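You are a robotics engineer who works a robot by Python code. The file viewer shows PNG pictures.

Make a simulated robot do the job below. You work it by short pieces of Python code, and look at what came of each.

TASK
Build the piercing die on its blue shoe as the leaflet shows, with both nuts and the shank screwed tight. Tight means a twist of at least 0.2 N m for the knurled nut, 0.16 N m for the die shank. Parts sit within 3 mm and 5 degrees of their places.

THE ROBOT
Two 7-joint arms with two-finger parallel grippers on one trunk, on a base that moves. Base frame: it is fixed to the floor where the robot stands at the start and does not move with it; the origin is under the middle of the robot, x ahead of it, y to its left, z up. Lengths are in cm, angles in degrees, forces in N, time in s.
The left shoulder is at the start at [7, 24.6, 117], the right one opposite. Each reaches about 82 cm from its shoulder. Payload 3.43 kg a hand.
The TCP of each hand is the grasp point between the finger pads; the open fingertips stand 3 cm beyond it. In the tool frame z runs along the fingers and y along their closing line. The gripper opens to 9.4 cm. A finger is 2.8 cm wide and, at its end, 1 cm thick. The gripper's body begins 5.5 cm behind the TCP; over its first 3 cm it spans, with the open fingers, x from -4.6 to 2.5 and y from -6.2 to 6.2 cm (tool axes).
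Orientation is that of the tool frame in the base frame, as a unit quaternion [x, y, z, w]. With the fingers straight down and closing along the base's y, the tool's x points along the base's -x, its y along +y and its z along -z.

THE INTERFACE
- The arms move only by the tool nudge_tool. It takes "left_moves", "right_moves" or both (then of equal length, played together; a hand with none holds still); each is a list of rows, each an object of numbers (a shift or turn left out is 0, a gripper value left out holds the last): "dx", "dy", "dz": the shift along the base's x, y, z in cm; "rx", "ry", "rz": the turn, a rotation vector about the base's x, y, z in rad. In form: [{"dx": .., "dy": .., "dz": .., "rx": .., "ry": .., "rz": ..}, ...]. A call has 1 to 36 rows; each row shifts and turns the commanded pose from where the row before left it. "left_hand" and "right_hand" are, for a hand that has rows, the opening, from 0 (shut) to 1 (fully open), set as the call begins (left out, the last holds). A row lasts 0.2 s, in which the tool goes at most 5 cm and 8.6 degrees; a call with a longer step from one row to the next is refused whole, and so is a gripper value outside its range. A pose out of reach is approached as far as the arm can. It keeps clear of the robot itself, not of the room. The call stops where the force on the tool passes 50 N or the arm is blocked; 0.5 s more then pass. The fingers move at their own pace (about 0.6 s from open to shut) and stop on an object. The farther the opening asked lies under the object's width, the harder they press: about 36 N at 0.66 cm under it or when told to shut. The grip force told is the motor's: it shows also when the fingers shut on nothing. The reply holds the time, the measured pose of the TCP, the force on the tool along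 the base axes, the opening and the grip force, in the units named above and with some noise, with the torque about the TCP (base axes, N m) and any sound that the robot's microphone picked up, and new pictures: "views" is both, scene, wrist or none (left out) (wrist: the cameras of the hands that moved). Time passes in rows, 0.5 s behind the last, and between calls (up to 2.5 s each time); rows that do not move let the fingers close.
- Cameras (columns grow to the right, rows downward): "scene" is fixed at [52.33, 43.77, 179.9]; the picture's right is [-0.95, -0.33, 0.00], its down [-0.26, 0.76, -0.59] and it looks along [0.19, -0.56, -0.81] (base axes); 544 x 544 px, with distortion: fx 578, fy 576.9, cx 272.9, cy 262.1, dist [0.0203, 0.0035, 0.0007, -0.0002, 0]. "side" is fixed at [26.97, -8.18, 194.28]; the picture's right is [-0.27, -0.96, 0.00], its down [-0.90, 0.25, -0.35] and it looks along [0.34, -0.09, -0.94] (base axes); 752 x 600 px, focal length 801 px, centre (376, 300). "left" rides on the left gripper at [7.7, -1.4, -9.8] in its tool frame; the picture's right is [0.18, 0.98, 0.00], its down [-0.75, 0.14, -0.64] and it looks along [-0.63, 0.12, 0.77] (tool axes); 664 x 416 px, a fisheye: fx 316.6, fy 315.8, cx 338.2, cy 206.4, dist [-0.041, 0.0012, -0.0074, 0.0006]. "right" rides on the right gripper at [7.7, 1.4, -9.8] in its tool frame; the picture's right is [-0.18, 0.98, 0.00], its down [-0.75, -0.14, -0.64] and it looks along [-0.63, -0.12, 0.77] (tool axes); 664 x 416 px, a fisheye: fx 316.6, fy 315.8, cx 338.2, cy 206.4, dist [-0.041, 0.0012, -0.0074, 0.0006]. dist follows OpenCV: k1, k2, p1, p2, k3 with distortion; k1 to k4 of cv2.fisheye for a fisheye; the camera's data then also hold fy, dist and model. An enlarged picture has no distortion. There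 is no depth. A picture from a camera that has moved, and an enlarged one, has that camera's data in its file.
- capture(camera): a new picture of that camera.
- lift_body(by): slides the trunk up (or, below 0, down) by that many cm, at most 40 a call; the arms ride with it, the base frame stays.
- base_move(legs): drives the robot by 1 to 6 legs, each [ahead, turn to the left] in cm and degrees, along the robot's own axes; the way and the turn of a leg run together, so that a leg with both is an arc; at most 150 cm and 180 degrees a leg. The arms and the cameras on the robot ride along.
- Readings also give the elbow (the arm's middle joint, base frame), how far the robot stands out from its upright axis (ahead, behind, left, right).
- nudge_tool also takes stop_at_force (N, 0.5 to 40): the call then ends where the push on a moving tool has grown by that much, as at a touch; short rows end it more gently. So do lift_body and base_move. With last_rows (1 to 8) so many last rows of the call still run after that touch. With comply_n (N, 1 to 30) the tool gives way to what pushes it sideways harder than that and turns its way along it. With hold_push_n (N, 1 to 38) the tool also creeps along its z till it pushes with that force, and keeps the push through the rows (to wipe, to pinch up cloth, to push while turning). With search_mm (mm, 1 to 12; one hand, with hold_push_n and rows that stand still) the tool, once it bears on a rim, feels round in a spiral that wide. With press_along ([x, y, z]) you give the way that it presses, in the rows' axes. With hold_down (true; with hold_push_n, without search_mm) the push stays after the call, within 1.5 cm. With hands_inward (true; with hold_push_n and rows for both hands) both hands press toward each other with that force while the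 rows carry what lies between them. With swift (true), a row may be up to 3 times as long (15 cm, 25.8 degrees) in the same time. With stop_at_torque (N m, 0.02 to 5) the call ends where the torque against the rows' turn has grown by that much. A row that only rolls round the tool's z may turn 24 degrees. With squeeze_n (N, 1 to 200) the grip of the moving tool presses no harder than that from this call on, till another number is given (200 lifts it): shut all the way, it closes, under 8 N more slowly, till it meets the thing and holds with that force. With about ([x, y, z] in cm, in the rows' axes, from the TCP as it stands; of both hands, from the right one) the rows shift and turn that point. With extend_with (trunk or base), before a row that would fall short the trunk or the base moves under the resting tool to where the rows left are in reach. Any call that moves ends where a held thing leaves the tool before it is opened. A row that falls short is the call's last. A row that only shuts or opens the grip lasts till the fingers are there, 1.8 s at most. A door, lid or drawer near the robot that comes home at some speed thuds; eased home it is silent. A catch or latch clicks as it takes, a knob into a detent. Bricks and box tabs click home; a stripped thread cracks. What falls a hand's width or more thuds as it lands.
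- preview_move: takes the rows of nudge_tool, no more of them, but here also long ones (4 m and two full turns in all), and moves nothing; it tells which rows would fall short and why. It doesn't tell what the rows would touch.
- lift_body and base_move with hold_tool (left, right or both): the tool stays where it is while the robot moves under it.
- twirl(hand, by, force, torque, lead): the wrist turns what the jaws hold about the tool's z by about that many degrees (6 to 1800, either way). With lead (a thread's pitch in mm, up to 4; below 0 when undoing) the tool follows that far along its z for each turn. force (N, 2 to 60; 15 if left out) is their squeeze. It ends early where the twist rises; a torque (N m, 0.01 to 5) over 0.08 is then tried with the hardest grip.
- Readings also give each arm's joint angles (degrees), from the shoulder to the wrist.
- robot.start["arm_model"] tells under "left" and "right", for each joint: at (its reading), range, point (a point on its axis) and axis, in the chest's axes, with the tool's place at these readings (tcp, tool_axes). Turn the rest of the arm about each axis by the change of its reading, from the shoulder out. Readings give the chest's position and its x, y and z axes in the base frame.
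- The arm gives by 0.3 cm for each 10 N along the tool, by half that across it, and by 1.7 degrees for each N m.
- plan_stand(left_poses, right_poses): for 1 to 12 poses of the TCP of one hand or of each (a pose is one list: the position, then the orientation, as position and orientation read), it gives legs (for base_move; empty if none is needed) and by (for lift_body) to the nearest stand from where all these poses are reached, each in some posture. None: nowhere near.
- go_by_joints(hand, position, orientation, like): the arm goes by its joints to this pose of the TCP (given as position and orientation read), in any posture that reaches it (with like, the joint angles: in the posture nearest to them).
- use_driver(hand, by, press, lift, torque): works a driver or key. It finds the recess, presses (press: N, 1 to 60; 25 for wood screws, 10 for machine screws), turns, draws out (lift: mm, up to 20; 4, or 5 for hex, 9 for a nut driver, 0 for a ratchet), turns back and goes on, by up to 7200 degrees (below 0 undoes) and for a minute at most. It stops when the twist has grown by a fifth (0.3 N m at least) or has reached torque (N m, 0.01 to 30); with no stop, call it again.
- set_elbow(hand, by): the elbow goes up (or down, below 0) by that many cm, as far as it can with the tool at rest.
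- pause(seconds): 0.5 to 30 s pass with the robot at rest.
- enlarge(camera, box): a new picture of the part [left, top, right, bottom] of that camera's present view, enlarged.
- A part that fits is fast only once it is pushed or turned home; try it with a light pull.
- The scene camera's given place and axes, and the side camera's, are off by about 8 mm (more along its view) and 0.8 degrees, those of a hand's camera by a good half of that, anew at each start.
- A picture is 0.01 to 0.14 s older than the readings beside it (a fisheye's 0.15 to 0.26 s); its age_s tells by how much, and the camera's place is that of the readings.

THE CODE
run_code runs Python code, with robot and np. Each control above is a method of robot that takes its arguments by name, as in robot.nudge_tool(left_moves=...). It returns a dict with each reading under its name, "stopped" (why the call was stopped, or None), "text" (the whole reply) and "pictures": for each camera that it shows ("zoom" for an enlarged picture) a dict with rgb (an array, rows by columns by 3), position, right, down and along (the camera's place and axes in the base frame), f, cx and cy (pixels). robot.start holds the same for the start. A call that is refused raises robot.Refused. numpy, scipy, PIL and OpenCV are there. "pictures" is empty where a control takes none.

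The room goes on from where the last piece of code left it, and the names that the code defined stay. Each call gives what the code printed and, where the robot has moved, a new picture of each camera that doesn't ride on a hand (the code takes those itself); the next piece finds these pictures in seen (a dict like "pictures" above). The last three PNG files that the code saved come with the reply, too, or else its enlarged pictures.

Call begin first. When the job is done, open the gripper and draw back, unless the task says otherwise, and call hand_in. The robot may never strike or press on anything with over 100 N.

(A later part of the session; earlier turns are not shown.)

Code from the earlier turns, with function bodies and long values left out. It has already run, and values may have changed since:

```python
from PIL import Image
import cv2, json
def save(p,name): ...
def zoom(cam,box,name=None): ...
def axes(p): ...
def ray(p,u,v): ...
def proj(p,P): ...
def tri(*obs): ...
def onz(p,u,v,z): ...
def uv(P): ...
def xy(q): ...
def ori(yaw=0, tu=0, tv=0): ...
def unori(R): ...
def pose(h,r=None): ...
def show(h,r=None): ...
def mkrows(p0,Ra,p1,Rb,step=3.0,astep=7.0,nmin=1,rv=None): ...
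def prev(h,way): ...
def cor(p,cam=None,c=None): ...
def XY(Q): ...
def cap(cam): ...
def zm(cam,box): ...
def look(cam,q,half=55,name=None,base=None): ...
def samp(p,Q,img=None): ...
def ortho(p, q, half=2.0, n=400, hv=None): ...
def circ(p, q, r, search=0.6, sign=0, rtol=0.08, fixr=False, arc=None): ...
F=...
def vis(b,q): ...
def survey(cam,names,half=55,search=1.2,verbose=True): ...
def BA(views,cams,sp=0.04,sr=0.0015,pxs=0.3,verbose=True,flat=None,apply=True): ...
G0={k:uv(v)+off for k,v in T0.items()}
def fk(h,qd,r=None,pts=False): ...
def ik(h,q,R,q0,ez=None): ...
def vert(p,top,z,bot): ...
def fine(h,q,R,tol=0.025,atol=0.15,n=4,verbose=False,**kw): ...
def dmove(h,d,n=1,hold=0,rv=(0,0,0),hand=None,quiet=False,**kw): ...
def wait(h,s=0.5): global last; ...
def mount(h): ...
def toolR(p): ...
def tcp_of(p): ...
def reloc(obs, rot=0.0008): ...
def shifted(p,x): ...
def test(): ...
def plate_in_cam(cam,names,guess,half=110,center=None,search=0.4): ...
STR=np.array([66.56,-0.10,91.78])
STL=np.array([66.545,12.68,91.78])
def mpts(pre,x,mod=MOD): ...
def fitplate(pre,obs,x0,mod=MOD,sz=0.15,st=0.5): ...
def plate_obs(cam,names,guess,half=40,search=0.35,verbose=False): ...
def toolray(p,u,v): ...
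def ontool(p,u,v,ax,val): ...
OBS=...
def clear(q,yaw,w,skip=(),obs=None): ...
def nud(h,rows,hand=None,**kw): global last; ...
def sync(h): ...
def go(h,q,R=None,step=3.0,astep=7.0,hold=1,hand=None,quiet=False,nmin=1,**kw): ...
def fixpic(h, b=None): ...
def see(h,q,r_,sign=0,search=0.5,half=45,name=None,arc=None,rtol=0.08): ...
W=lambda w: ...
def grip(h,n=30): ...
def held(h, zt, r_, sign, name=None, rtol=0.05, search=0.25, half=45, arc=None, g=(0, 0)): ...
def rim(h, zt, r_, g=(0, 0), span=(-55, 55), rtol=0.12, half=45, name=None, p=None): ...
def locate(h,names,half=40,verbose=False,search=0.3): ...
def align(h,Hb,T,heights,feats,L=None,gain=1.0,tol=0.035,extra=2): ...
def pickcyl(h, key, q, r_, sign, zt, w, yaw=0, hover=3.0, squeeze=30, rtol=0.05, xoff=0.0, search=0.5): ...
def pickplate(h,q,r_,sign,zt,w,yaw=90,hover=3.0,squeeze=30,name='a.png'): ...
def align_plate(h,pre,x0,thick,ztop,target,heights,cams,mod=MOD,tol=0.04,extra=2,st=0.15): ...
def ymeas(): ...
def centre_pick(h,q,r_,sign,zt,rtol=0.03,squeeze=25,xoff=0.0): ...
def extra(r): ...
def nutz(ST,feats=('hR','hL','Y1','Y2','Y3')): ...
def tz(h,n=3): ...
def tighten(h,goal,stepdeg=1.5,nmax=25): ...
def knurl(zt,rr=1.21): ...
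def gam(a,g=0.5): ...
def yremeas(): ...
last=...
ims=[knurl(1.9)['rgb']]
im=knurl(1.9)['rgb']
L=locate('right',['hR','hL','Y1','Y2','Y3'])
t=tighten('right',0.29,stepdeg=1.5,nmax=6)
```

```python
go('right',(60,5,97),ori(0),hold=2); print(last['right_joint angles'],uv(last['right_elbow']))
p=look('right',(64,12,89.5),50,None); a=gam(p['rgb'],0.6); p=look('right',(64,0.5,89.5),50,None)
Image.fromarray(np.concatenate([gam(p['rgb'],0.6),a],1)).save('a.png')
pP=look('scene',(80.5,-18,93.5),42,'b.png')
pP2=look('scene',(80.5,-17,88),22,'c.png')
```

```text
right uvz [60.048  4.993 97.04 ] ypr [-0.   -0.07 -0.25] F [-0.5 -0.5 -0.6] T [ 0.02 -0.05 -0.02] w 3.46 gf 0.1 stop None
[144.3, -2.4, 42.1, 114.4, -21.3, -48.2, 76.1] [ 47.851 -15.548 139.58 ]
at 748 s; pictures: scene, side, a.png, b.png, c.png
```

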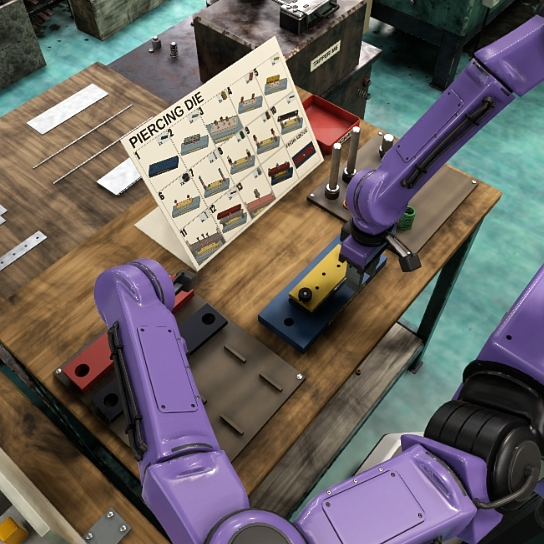

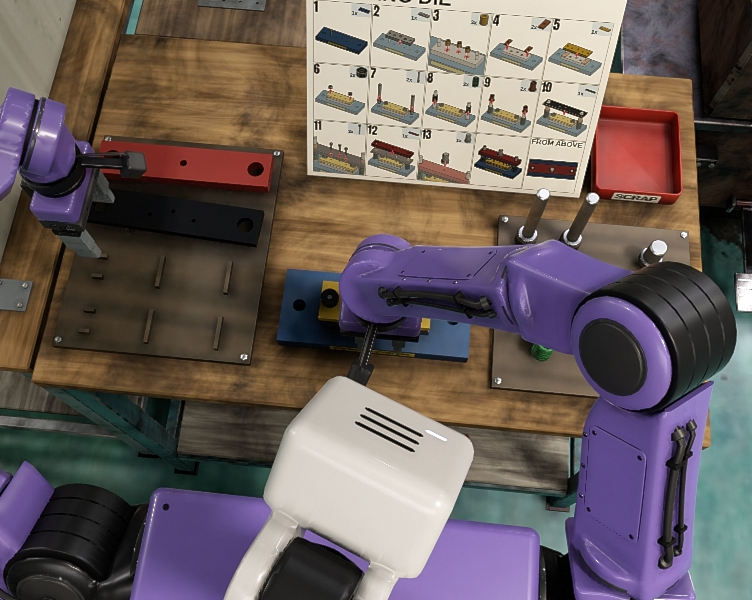

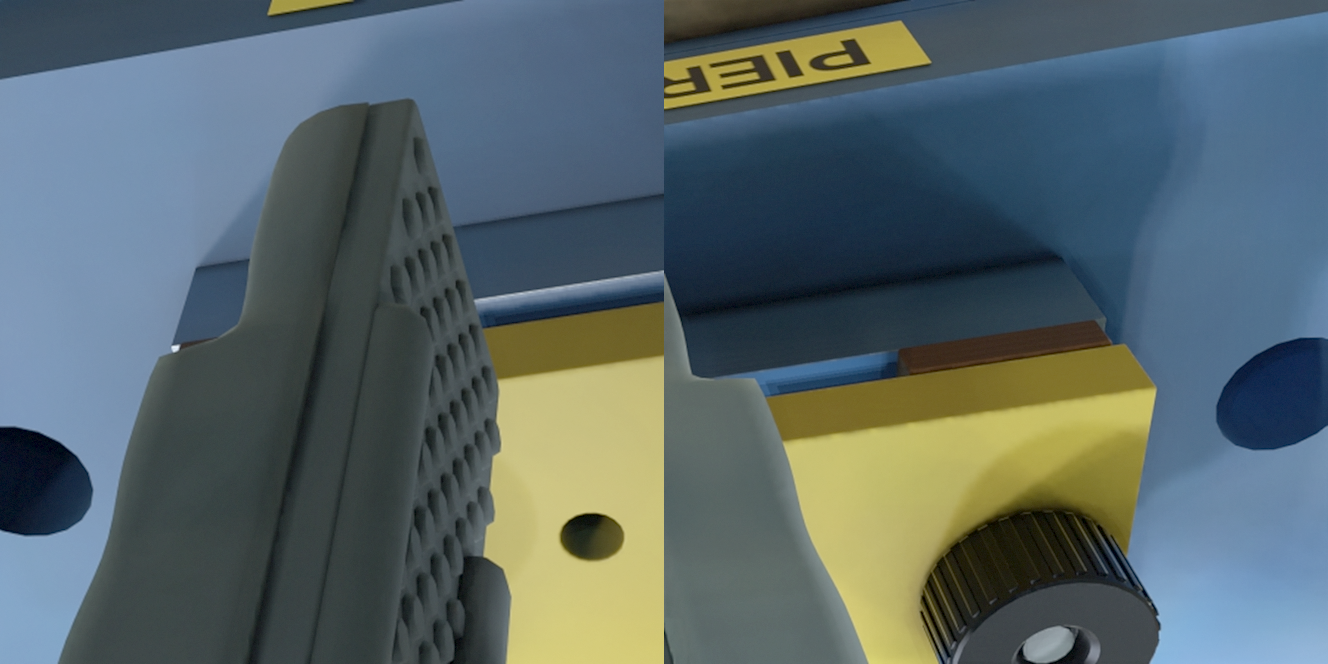

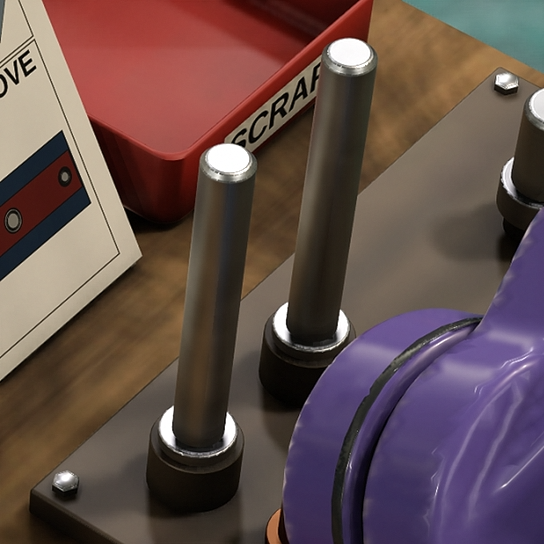

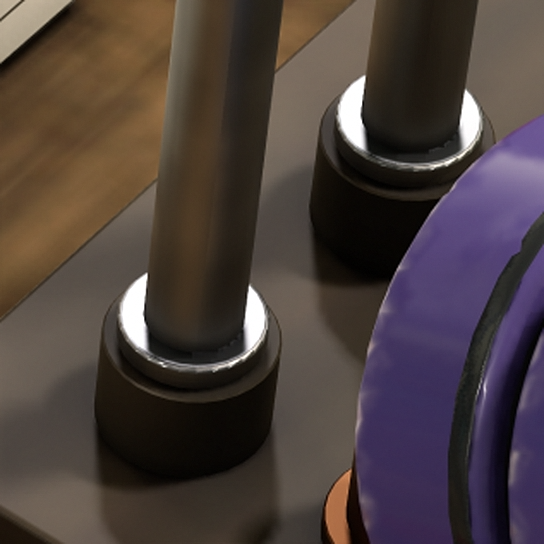

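```python
go('right',(66,-6,107),ori(0),quiet=True)
go('right',(70,-28,109),ori(0),hold=2); print(last['right_joint angles'],uv(last['right_elbow']))
def tri2(q,r_,sign=0,search=0.3,rtol=0.08,cams=('side','scene'),half=30,verbose=True):
    q=np.array(q,float)
    P=[look(cam,q,half) for cam in cams]
    for it in range(2):
        cs=[circ(p,q,r_,search,sign,rtol=rtol) for p in P]
        if any(c is None for c in cs): print('   tri2 fail'); return None
        X,e=tri(*[(p,*c['px']) for p,c in zip(P,cs)]); q=uv(X); search=0.06
    if verbose: print('   tri',q,e,[(round(c['r'],3),c['n'],round(c['res'],4)) for c in cs])
    return q
for k in('pillar1top','pillar2top'):
    tri2(G0[k],0.7,-1)
    tri2(np.r_[G0[k][:2],88.75],1.25,-1)
tri2(G0['bush1'],1.15,0); tri2(G0['bush2'],1.15,0)
p=look('scene',(80.5,-18,93.5),42,'b.png'); p=look('scene',(75,-18,88),30,'c.png')
```

```text
right uvz [ 70.165 -28.002 108.87 ] ypr [-0.12 -0.04  0.23] F [-0.8 -0.5 -0.1] T [-0.02 -0.02  0.01] w 3.46 gf 0.0 stop None
[159.8, 41.6, 14.9, 103.2, -22.6, -84.2, 45.1] [ 39.437 -37.464 137.04 ]
   tri [ 80.628 -14.75  100.659] [0.026, 0.026] [(np.float64(0.678), 70, 0.0083), (np.float64(0.668), 63, 0.0075)]
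   tri [ 80.593 -14.664  88.623] [0.007, 0.007] [(np.float64(1.324), 44, 0.0094), (np.float64(1.324), 49, 0.0083)]
   tri [ 80.66  -21.229 100.68 ] [0.008, 0.008] [(np.float64(0.705), 62, 0.0111), (np.float64(0.669), 63, 0.009)]
   tri [ 80.667 -21.239  88.525] [0.001, 0.001] [(np.float64(1.292), 41, 0.0081), (np.float64(1.318), 50, 0.0058)]
   tri [ 75.692 -14.869  90.02 ] [0.024, 0.024] [(np.float64(1.186), 72, 0.0055), (np.float64(1.157), 53, 0.0074)]
   tri [ 74.569 -23.272  90.   ] [0.004, 0.004] [(np.float64(1.172), 68, 0.0067), (np.float64(1.16), 50, 0.0055)]
at 752 s; pictures: scene, side, b.png, c.png
```

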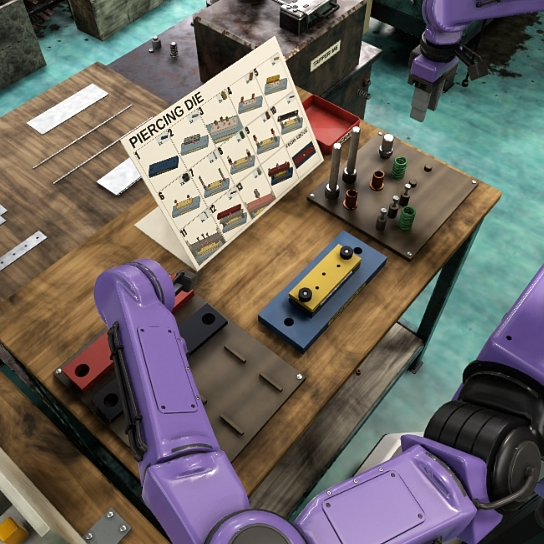

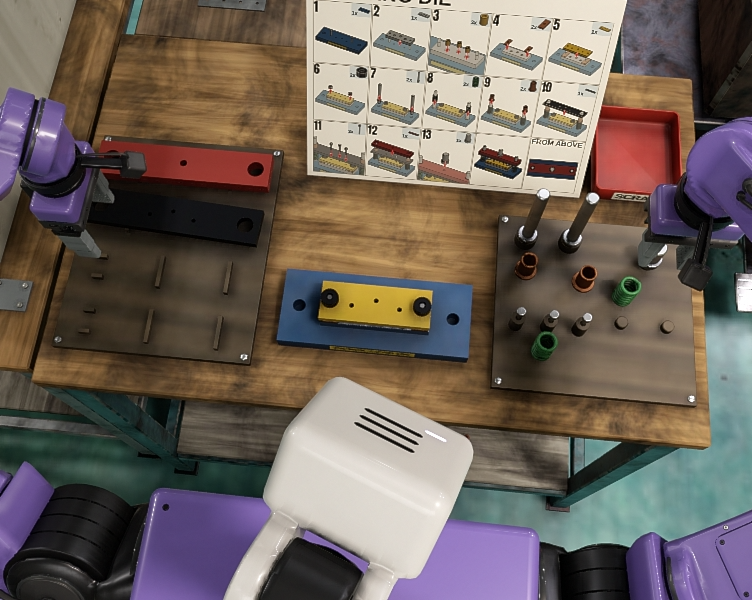

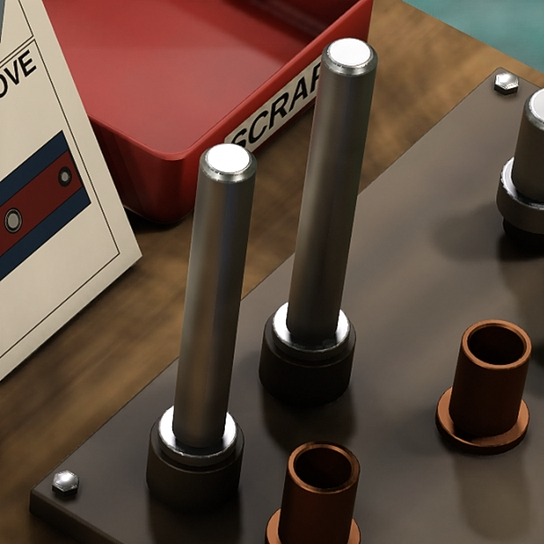

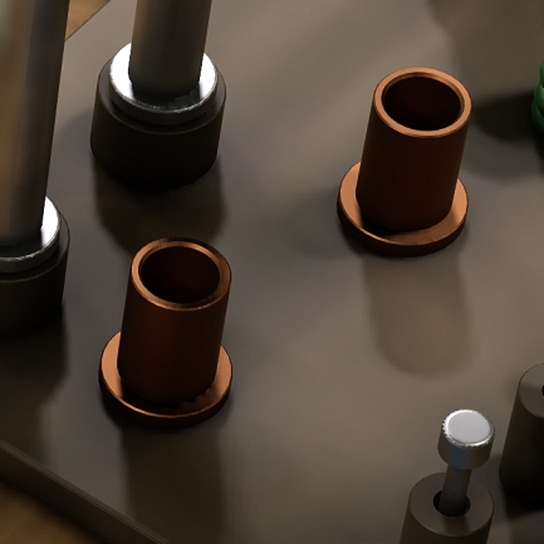

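```python
go('right',(80.62,-14.72,108),ori(0),hand=W(3.2),hold=1)
last=robot.set_elbow(hand='right',by=-8); extra(last); show('right'); print(last['right_joint angles'],uv(last['right_elbow']))
q=np.array([80.62,-14.72,100.67])
go('right',q+[0,0,4.0],ori(0),hold=2)
c=see('right',q,0.68,-1,name='b.png'); print(c['r'])
```

```text
right uvz [ 80.432 -14.763 107.89 ] ypr [-0.12  0.07  0.25] F [ 0.  -0.6 -0.4] T [0.01 0.   0.  ] w 3.15 gf 0.0 stop None
right uvz [ 80.677 -14.925 107.81 ] ypr [-0.12  0.07  0.25] F [-0.1  0.7  0. ] T [-0.01  0.01 -0.02] w 3.15 gf 0.0 stop None
[116.7, 34.3, 65.5, 77.3, -33.5, -105.1, 70.5] [ 52.237 -33.078 127.6  ]
right uvz [ 80.566 -14.722 104.68 ] ypr [-0.    0.07  0.25] F [-0.9  0.1  0.3] T [0.02 0.01 0.  ] w 3.15 gf 0.1 stop None
   seen [ 80.552 -14.698 100.67 ] r 0.685 n 60 res 0.0082 rel [-0.019  0.038 -3.974] tool [0.004 0.037 3.974]
0.685253147863437
at 756 s; pictures: scene, side, b.png
```

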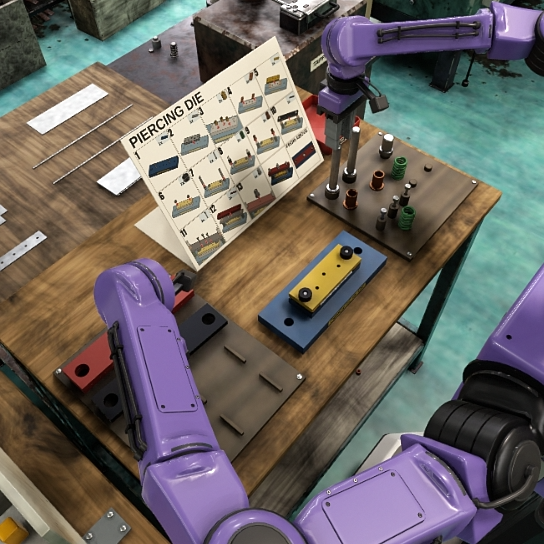

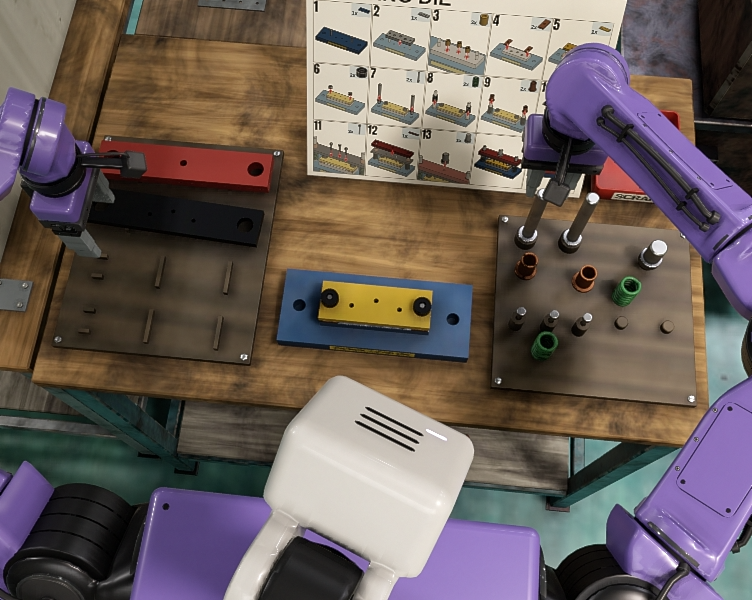

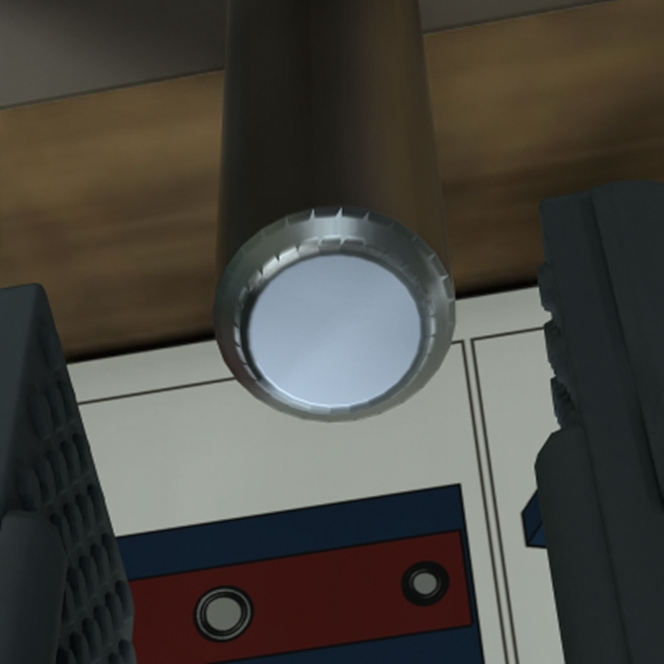

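```python
dmove('right',(c['rel'][0],c['rel'][1],-3.0),n=4,hold=1,stop_at_force=4)
zt=centre_pick('right',q,0.68,-1,-0.8,rtol=0.06,squeeze=200)
r=dmove('right',(0,0,2.6),n=13,hold=1,stop_at_force=12)
if not r['stopped']: r=dmove('right',(0,0,5),n=5,hold=2)
Ht=held('right',zt,0.68,-1,rtol=0.06)
save(cap('right'),'a.png')
t=uv(pose('right')[0]); p=look('scene',t-[0,0,11],30,'b.png'); p=look('right',t-[0,0,12],35,'c.png')
```

```text
right uvz [ 80.641 -14.639 101.57 ] ypr [-0.    0.07  0.25] F [-0.2 -0.2  0.4] T [-0.01  0.04  0.04] w 3.15 gf 0.0 stop None
   seen [ 80.556 -14.637 100.67 ] r 0.68 n 49 res 0.0078 rel [-0.084  0.039 -0.929] tool [0.081 0.038 0.929]
   seen [ 80.613 -14.66  100.67 ] r 0.635 n 72 res 0.002 rel [ 0.113  0.    -0.17 ] tool [-0.114  0.001  0.17 ]
   seen [ 80.629 -14.732 100.67 ] r 0.667 n 46 res 0.0098 rel [-0.    -0.05   0.914] tool [ 0.004 -0.049 -0.914]
right uvz [ 80.643 -14.81   99.63 ] ypr [-0.   -0.02  0.11] F [ 0.2 -0.6 -0.2] T [-0.04 -0.05  0.02] w 1.74 gf 36.1 stop None
right uvz [ 80.845 -14.667 102.5  ] ypr [-0.    0.07  0.25] F [-0.4 -0.1 -3.3] T [-0.04 -0.01  0.01] w 1.74 gf 36.0 stop None
right uvz [ 80.75  -14.672 107.45 ] ypr [-0.    0.07  0.25] F [ 0.5  0.1 -2. ] T [-0.03  0.02  0.01] w 1.74 gf 36.2 stop None
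   held [-0.076 -0.121 -0.914] r 0.675 n 49 res 0.011
at 766 s; pictures: scene, side, a.png, b.png, c.png
```

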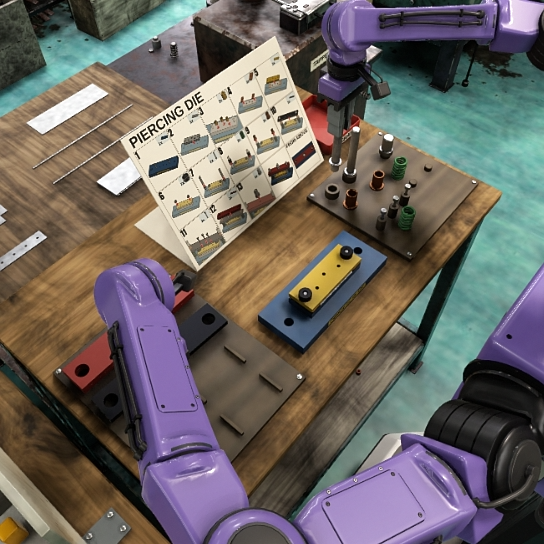

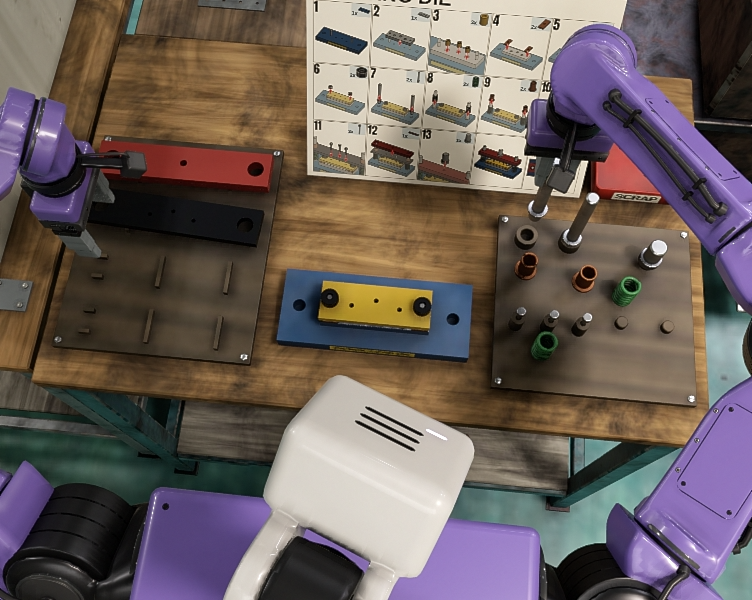

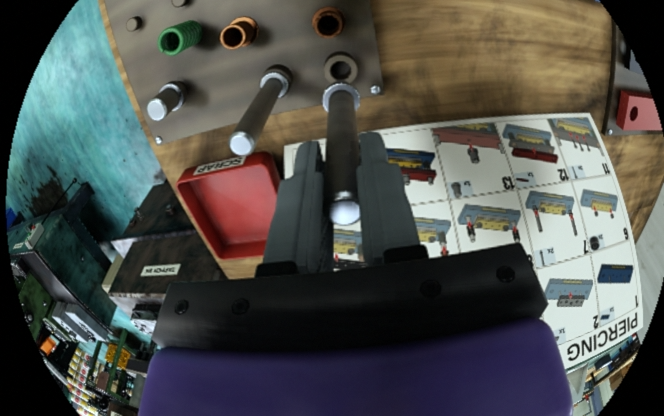

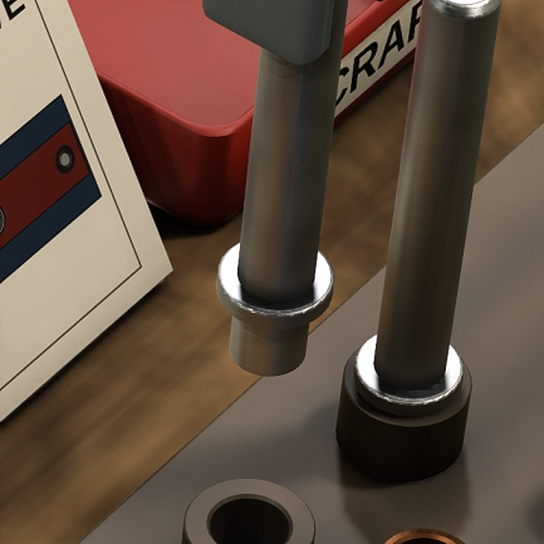

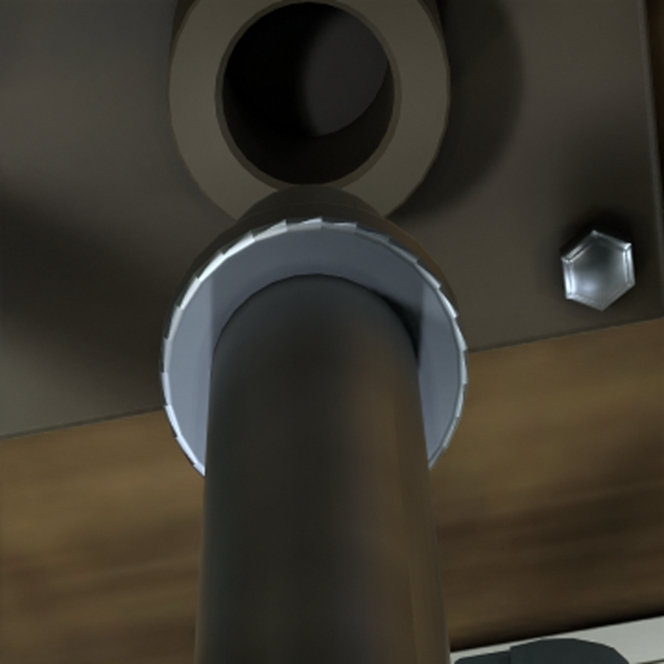

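```python
del OBS['pil1']; OBS['ph1']=[(80.6,-14.7,1.6,88.2)]
go('right',(70,-8,108.5),ori(0),quiet=True)
T=F['hL'][0]
go('right',(T[0],T[1],108.5),ori(0),quiet=True); print(last['right_joint angles'],uv(last['right_elbow']))
go('right',(T[0],T[1],103.2),ori(0),hold=2,stop_at_force=4)
def pillar_in_hand(zt):
    J=rim('right',zt+12.02,0.9,span=(-75,75),rtol=0.15,half=35,name='a.png')
    J=rim('right',zt+12.02,0.9,g=J[:2],span=(-75,75),rtol=0.05,half=35)
    Tt=held('right',zt,0.635,-1,rtol=0.03)
    return J,Tt
J,Tt=pillar_in_hand(zt)
L=locate('right',['hL','hR','Y1','Y2','Y3'],verbose=True)
Hb=J+[0,0,2.4]; print(uv(xy(L[0])+L[1].apply(Hb))-T)
fb=uv(xy(L[0])+L[1].apply(Hb))
for cam,nm in(('scene','b.png'),('side','c.png')):
    p=look(cam,fb,22); im=p['rgb'].copy()
    for dz,rr in((0,0.89),(1.8,1.35),(2.4,1.35)):
        a=np.linspace(0,2*np.pi,40); px=proj(p,XY(np.stack([fb[0]+rr*np.cos(a),fb[1]+rr*np.sin(a),np.full(40,fb[2]+dz)],1)))
        for u_,v_ in px: cv2.circle(im,(int(round(u_)),int(round(v_))),1,(255,0,0),-1)
    Image.fromarray(gam(im,0.7)).save(nm)
```

```text
[122.0, -5.0, 72.0, 76.1, -24.7, -95.9, 101.4] [ 53.958 -13.458 131.76 ]
right uvz [ 66.463  17.381 103.25 ] ypr [-0.    0.02 -0.11] F [-1.3 -0.2 -3.4] T [-0.04 -0.03 -0.02] w 1.74 gf 35.9 stop None
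   rim [-0.061 -0.041 11.106] n 71 res 0.0024
   rim [-0.062 -0.041 11.106] n 72 res 0.0018
   held [-0.037 -0.081 -0.914] r 0.649 n 35 res 0.0049
    hL (array([-0.06, -0.03,  0.  ]), np.float64(0.916), 46, 0.0029) BAD
    hR (array([-0.061, -0.003,  0.   ]), np.float64(0.895), 35, 0.0053) BAD
    Y1 (array([-0.062,  0.016,  0.   ]), np.float64(0.347), 72, 0.0029) 
    Y2 (array([-0.065,  0.016,  0.   ]), np.float64(0.347), 72, 0.0031) 
    Y3 (array([-0.067,  0.001,  0.   ]), np.float64(0.349), 72, 0.0018) 
   located [ 66.543  17.398 103.27 ] [-0.03 -0.09 -0.16] ['Y1', 'Y2', 'Y3'] maxres 0.38 shift [0.042 0.021 0.044]
[0.103 0.057 2.225]
at 773 s; pictures: scene, side, a.png, b.png, c.png
```

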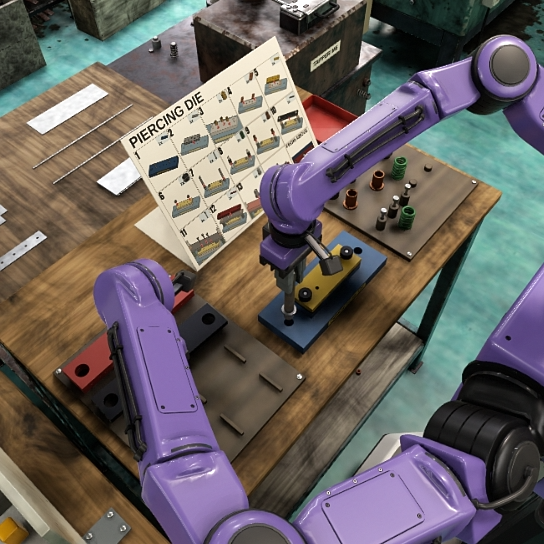

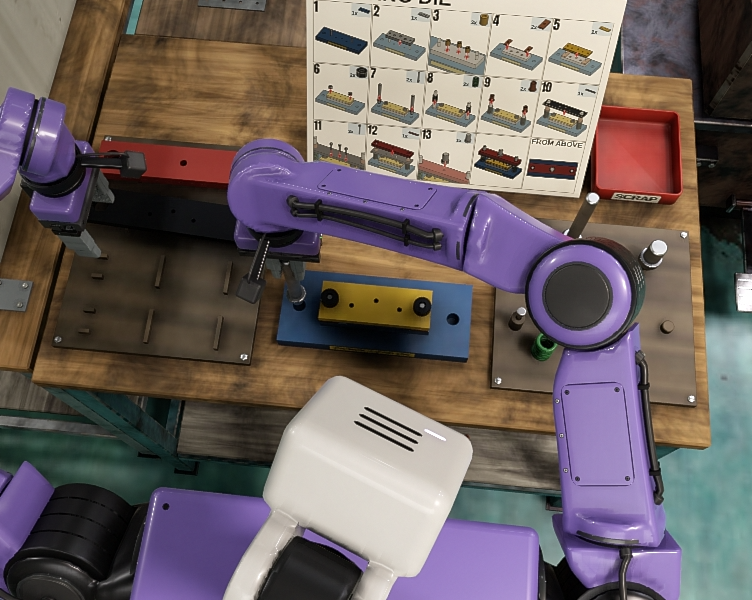

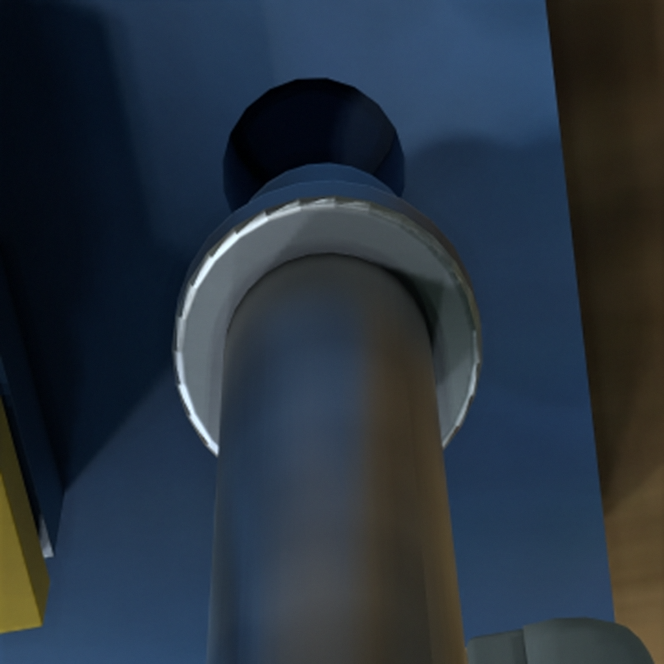

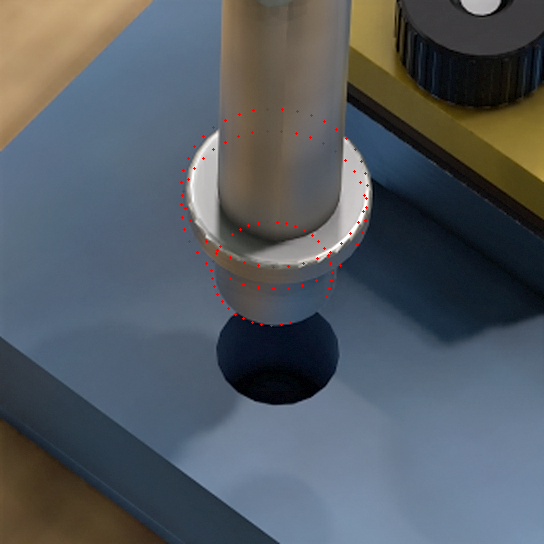

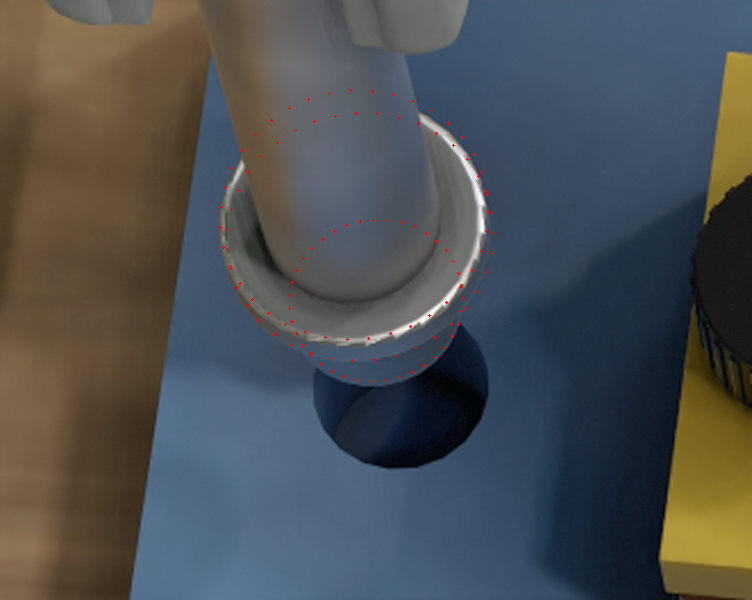

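```python
def arcfit(p,q,r_,span=(-70,70),rtol=0.12,sign=0):
    q=np.array(q,float); d=uv(p['position'])-q; a=np.degrees(np.arctan2(d[1],d[0]))
    c=circ(p,q,r_,0,sign,rtol=rtol,fixr=True,arc=(a+span[0],a+span[1]))
    if c: c=circ(p,c['q'],r_,0,sign,rtol=0.04,fixr=True,arc=(a+span[0],a+span[1]))
    return c
def arc3(q,r_,span=(-70,70),rtol=0.12,half=22,cams=('side','scene'),sign=0):
    P=[look(cam,q,half) for cam in cams]; cs=[arcfit(p,q,r_,span,rtol,sign) for p in P]
    if any(c is None for c in cs): print('   arc3 fail'); return None
    X,e=tri(*[(p,*c['px']) for p,c in zip(P,cs)]); print('   arc3',uv(X),e,[(c['n'],round(c['res'],4)) for c in cs]); return uv(X)
def peg_offset(h,Hb,T,r_,span,feats):
    L=locate(h,feats); p=shifted(look(h,T,35),L[2]); c=arcfit(p,T,r_,span)
    fb=uv(xy(L[0])+L[1].apply(Hb)); e=fb-c['q']; print('  rim-based offset',e,'rim shift',c['q']-T,c['n'],round(c['res'],4)); return e,fb
def step_pillar(T,Hb,hz_list,feats):
    for hz in hz_list+[None]:
        e,fb=peg_offset('right',Hb,T,0.912,(-55,55),feats)
        j=arc3(fb+[0,0,2.4],0.9)
        if j is not None: print('  fixed-camera offset',j-T-[0,0,2.4]); e2=j-T-[0,0,2.4]; e=(e+e2)/2 if np.linalg.norm((e-e2)[:2])<0.1 else e
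        if hz is None: return e
        r=dmove('right',(-e[0],-e[1],hz-e[2]),n=2,hold=1,quiet=True,stop_at_force=4); assert not r['stopped']
e=step_pillar(T,Hb,[1.4,0.8,0.35],['Y1','Y2','Y3'])
p=look('scene',T+[0,0,1],22,'b.png'); p=look('right',T+[0,0,1],35,'c.png')
```

```text
located [ 66.544  17.397 103.265] [-0.02 -0.09 -0.16] ['Y1', 'Y2', 'Y3'] maxres 0.44 shift [0.043 0.019 0.039]
  rim-based offset [0.099 0.074 2.22 ] rim shift [ 0.005 -0.019  0.   ] 72 0.0022
   arc3 [66.554 17.332 92.263] [0.011, 0.011] [(70, 0.0025), (61, 0.0045)]
  fixed-camera offset [0.014 0.053 2.324]
   located [ 66.475  17.312 102.451] [ 0.01 -0.04 -0.08] ['Y1', 'Y2', 'Y3'] maxres 0.3 shift [ 0.061 -0.005  0.063]
  rim-based offset [ 0.027 -0.002  1.405] rim shift [-0.011 -0.014  0.   ] 72 0.0024
   arc3 [66.499 17.272 91.418] [0.007, 0.007] [(71, 0.0024), (55, 0.0038)]
  fixed-camera offset [-0.041 -0.007  1.478]
   located [ 66.478  17.306 101.74 ] [-0.13 -0.06 -0.14] ['Y1', 'Y2', 'Y3'] maxres 0.06 shift [-0.028 -0.013 -0.063]
  rim-based offset [ 0.021 -0.019  0.695] rim shift [ 0.013 -0.009  0.   ] 65 0.0034
   arc3 [66.532 17.248 90.745] [0.002, 0.002] [(69, 0.003), (62, 0.003)]
  fixed-camera offset [-0.007 -0.031  0.806]
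   located [ 66.467  17.331 101.406] [-0.12 -0.1  -0.16] ['Y1', 'Y2', 'Y3'] maxres 0.08 shift [-0.015  0.017  0.089]
  rim-based offset [ 0.011 -0.001  0.361] rim shift [ 0.016 -0.011  0.   ] 63 0.0025
   arc3 [66.506 17.283 90.36 ] [0.005, 0.005] [(71, 0.0026), (62, 0.0047)]
  fixed-camera offset [-0.033  0.004  0.421]
at 775 s; pictures: scene, side, b.png, c.png
```

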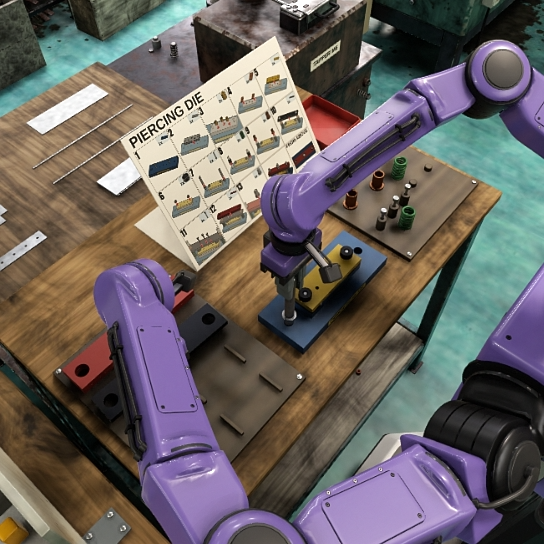

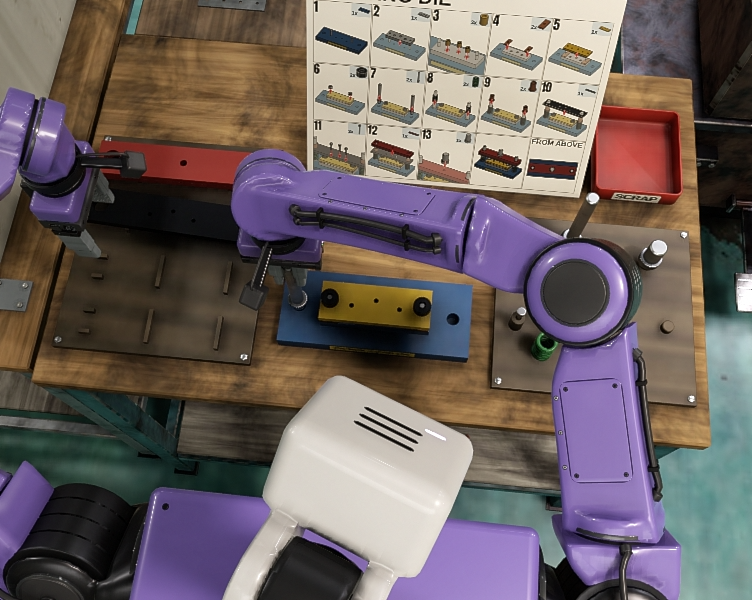

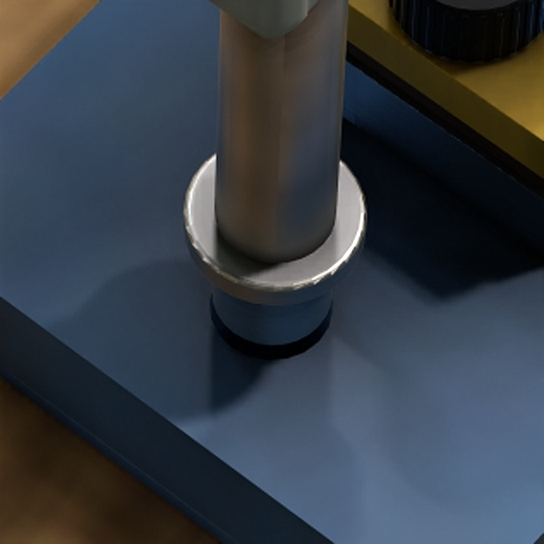

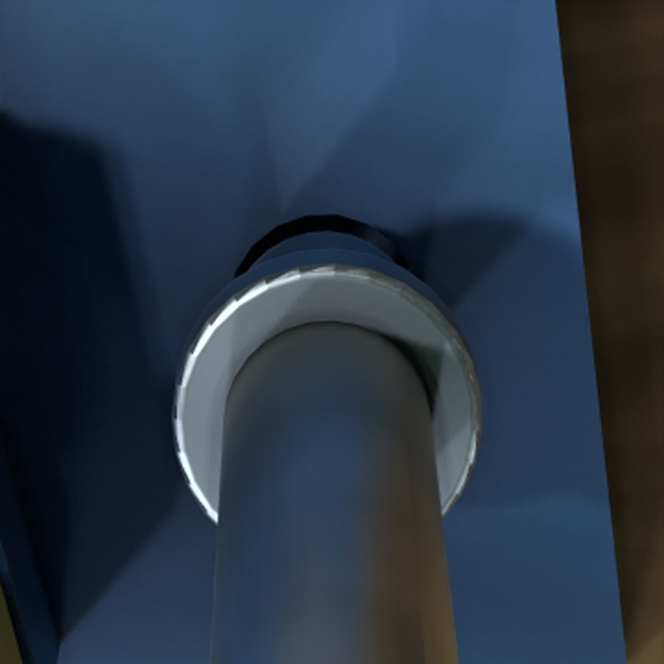

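```python
r=dmove('right',(0.02,0,-1.0),n=10,hold=1,stop_at_force=6)
if not r['stopped']: r=dmove('right',(0,0,-1.6),n=14,hold=2,stop_at_force=8)
wait('right')
j=arc3(np.r_[T[:2],pose('right')[0][2]-11.05],0.9)
p=look('scene',T+[0,0,1],22,'b.png')
```

```text
right uvz [ 66.438  17.307 100.39 ] ypr [-0.12  0.02 -0.11] F [ 0.3  1.1 -3.8] T [ 0.06 -0.06  0.  ] w 1.74 gf 36.0 stop None
  >> heard: snap
  >> stopped in row 16 (right hand): the force on the tool changed by as much as was asked; the commanded pose now lies on the row's line, as far along as the tool got
right uvz [66.493 17.275 99.17 ] ypr [-0.12  0.    0.  ] F [ 0.  -0.9 -2.1] T [ 0.01  0.06 -0.05] w 1.74 gf 36.0 stop stopped in row 16 (right hand): the force on the tool changed by as much as was asked; the commanded pose now lies on the row's line, as far along as the tool got
right uvz [66.493 17.275 99.17 ] ypr [-0.12  0.    0.  ] F [-0.6 -0.7 -2.3] T [ 0.02  0.03 -0.02] w 1.74 gf 36.3 stop None
   arc3 [66.546 17.27  88.053] [0.002, 0.002] [(71, 0.0022), (53, 0.0044)]
at 782 s; pictures: scene, side, b.png
```

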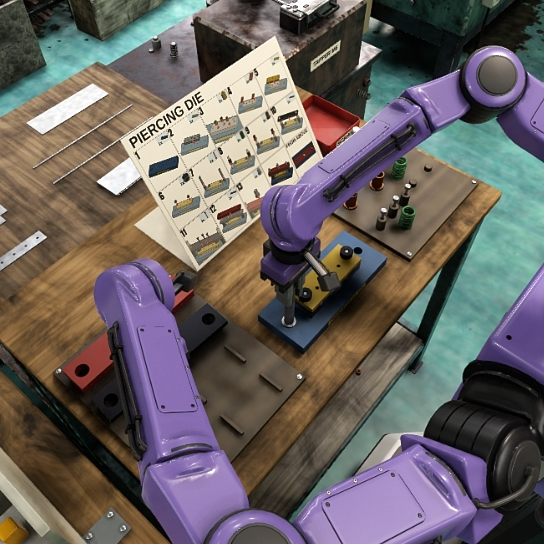

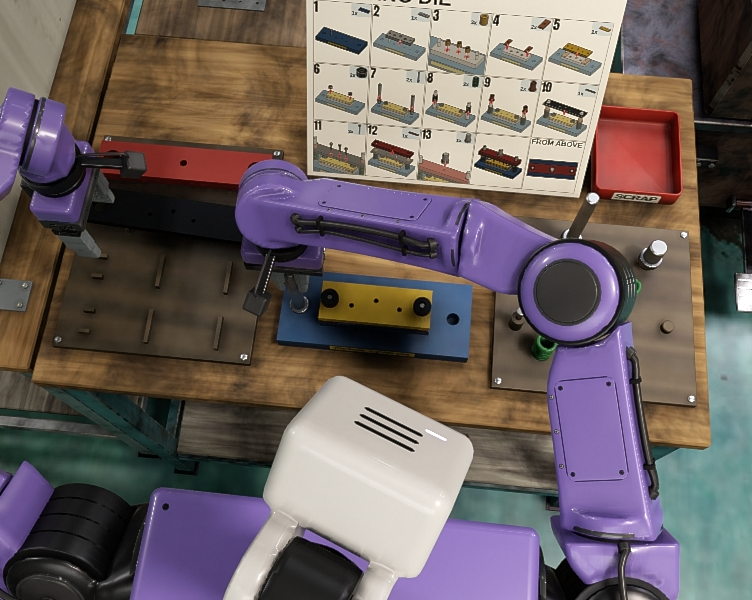

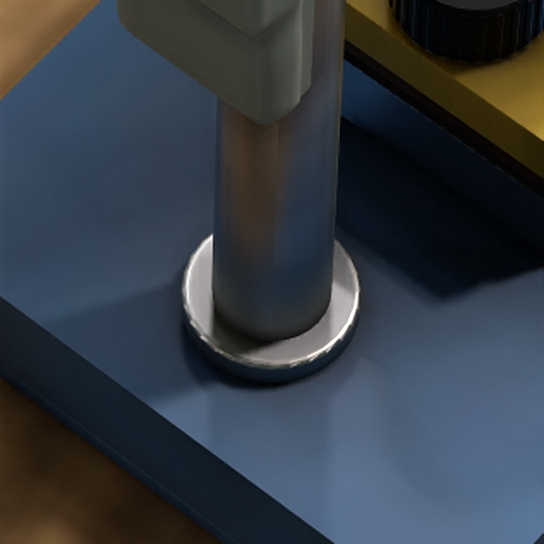

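```python
r=dmove('right',(0,0,-0.6),n=8,hold=1,stop_at_force=12)
r=dmove('right',(0,0,0.5),n=8,hold=1,stop_at_force=4)
j=arc3(np.r_[T[:2],88.05],0.9)
wait('right')
```

```text
>> stopped in row 8 (right hand): the force on the tool changed by as much as was asked; the commanded pose now lies on the row's line, as far along as the tool got
right uvz [66.493 17.275 99.17 ] ypr [-0.12  0.    0.  ] F [-0.7 -1.  -1.8] T [-0.01  0.1  -0.02] w 1.74 gf 36.2 stop stopped in row 8 (right hand): the force on the tool changed by as much as was asked; the commanded pose now lies on the row's line, as far along as the tool got
  >> stopped in row 5 (right hand): the force on the tool changed by as much as was asked; the commanded pose now lies on the row's line, as far along as the tool got
right uvz [66.502 17.278 99.17 ] ypr [-0.12  0.    0.  ] F [-1.4 -1.6 -2.4] T [ 0.    0.02 -0.02] w 1.74 gf 35.8 stop stopped in row 5 (right hand): the force on the tool changed by as much as was asked; the commanded pose now lies on the row's line, as far along as the tool got
   arc3 [66.548 17.271 88.051] [0.002, 0.002] [(69, 0.0024), (56, 0.0037)]
right uvz [66.493 17.275 99.17 ] ypr [-0.12  0.    0.  ] F [ 0.3  0.1 -2.3] T [-0.01  0.09 -0.04] w 1.74 gf 35.9 stop None
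at 786 s; pictures: scene, side, 1601_zoom.png, 1603_zoom.png
```

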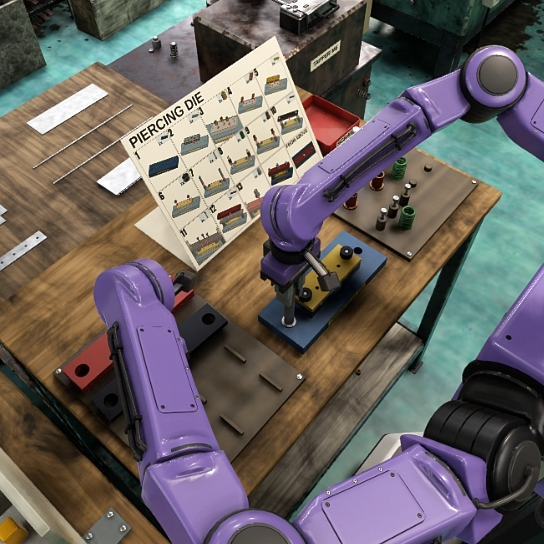

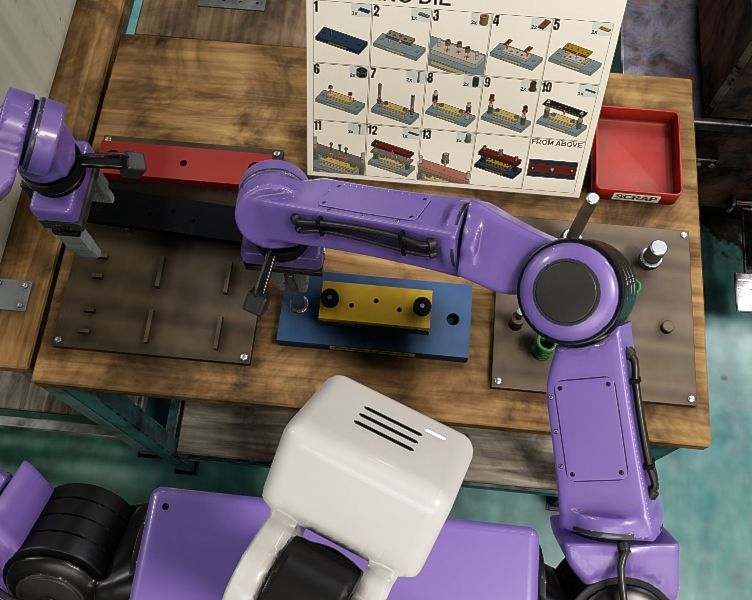

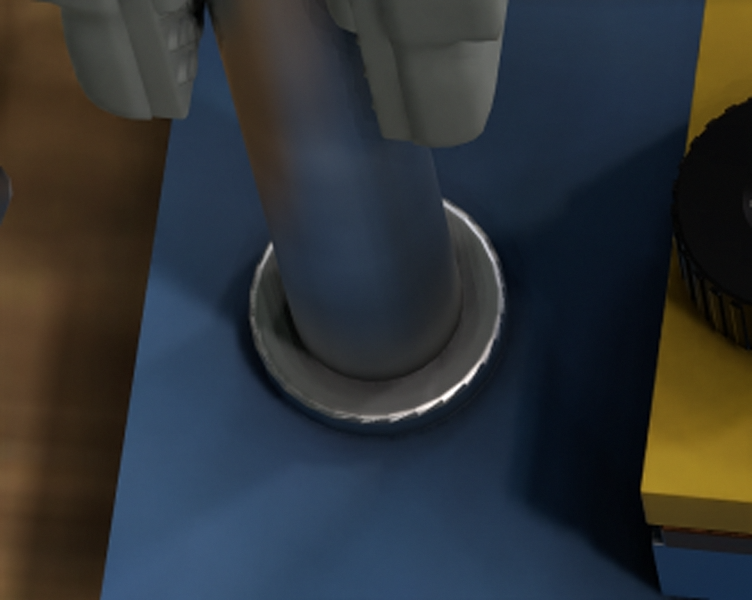

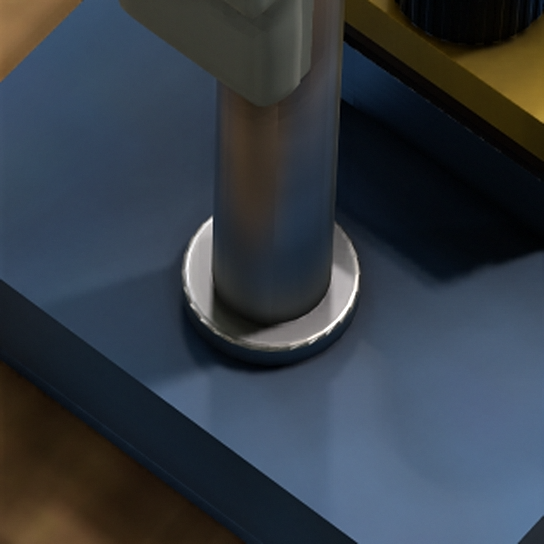

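```python
nud('right',[{}]*3,hand=W(3.2)); show('right')
dmove('right',(0,0,8),n=6,stop_at_force=5)
q=np.array([80.66,-21.23,100.67])
go('right',(q[0],q[1],107.3),ori(0),quiet=True)
go('right',q+[0,0,4.0],ori(0),hold=2); print(last['right_joint angles'],uv(last['right_elbow']))
c=see('right',q,0.66,-1)
dmove('right',(c['rel'][0],c['rel'][1],-3.0),n=4,hold=1,stop_at_force=4)
zt=centre_pick('right',q,0.66,-1,-0.8,rtol=0.06,squeeze=200)
r=dmove('right',(0,0,2.6),n=13,hold=1,stop_at_force=12)
if not r['stopped']: r=dmove('right',(0,0,5),n=5,hold=2)
J,Tt=pillar_in_hand(zt)
```

```text
right uvz [66.443 17.266 99.19 ] ypr [-0.12  0.    0.  ] F [ 0.3 -0.2 -0.7] T [ 0.03 -0.01  0.02] w 3.28 gf 0.0 stop None
right uvz [ 66.478  17.258 107.1  ] ypr [-0.12  0.13 -0.09] F [0.2 0.3 0. ] T [ 0.02  0.03 -0.02] w 3.28 gf 0.0 stop None
right uvz [ 80.737 -21.273 104.66 ] ypr [-0.12  0.    0.  ] F [0.2 0.1 0.3] T [ 0.   -0.01  0.  ] w 3.28 gf 0.0 stop None
[116.2, 41.2, 61.1, 78.5, -37.7, -100.6, 62.0] [ 50.603 -35.75  126.45 ]
   seen [ 80.408 -21.218 100.67 ] r 0.671 n 66 res 0.0083 rel [-0.277  0.02  -3.926] tool [0.277 0.022 3.926]
right uvz [ 80.362 -21.247 101.55 ] ypr [-0.12  0.13 -0.09] F [ 0.2  0.1 -0.2] T [-0.06  0.02  0.  ] w 3.28 gf 0.0 stop None
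   seen [ 80.589 -21.107 100.67 ] r 0.629 n 71 res 0.0016 rel [ 0.211  0.111 -0.903] tool [-0.21   0.111  0.903]
   seen [ 80.638 -21.134 100.67 ] r 0.633 n 70 res 0.0014 rel [ 0.054 -0.077 -0.141] tool [-0.054 -0.077  0.141]
   seen [ 80.706 -21.242 100.67 ] r 0.679 n 37 res 0.0152 rel [0.052 0.099 0.806] tool [-0.052  0.1   -0.806]
right uvz [ 80.632 -21.335  99.86 ] ypr [-0.12  0.    0.  ] F [0.2 0.5 0.6] T [ 0.02  0.02 -0.01] w 1.75 gf 36.4 stop None
right uvz [ 80.625 -21.124 102.56 ] ypr [-0.12  0.    0.  ] F [-0.8 -0.3 -3. ] T [-0.02  0.05  0.03] w 1.75 gf 36.5 stop None
right uvz [ 80.748 -21.247 107.26 ] ypr [-0.12  0.    0.  ] F [ 0.2 -0.8 -3. ] T [ 0.02  0.03 -0.01] w 1.75 gf 35.6 stop None
   rim [ 0.024  0.011 11.214] n 72 res 0.0024
   rim [ 0.023  0.01  11.214] n 72 res 0.0015
   held [ 0.01  -0.034 -0.806] r 0.63 n 45 res 0.0021
at 805 s; pictures: scene, side, a.png
```

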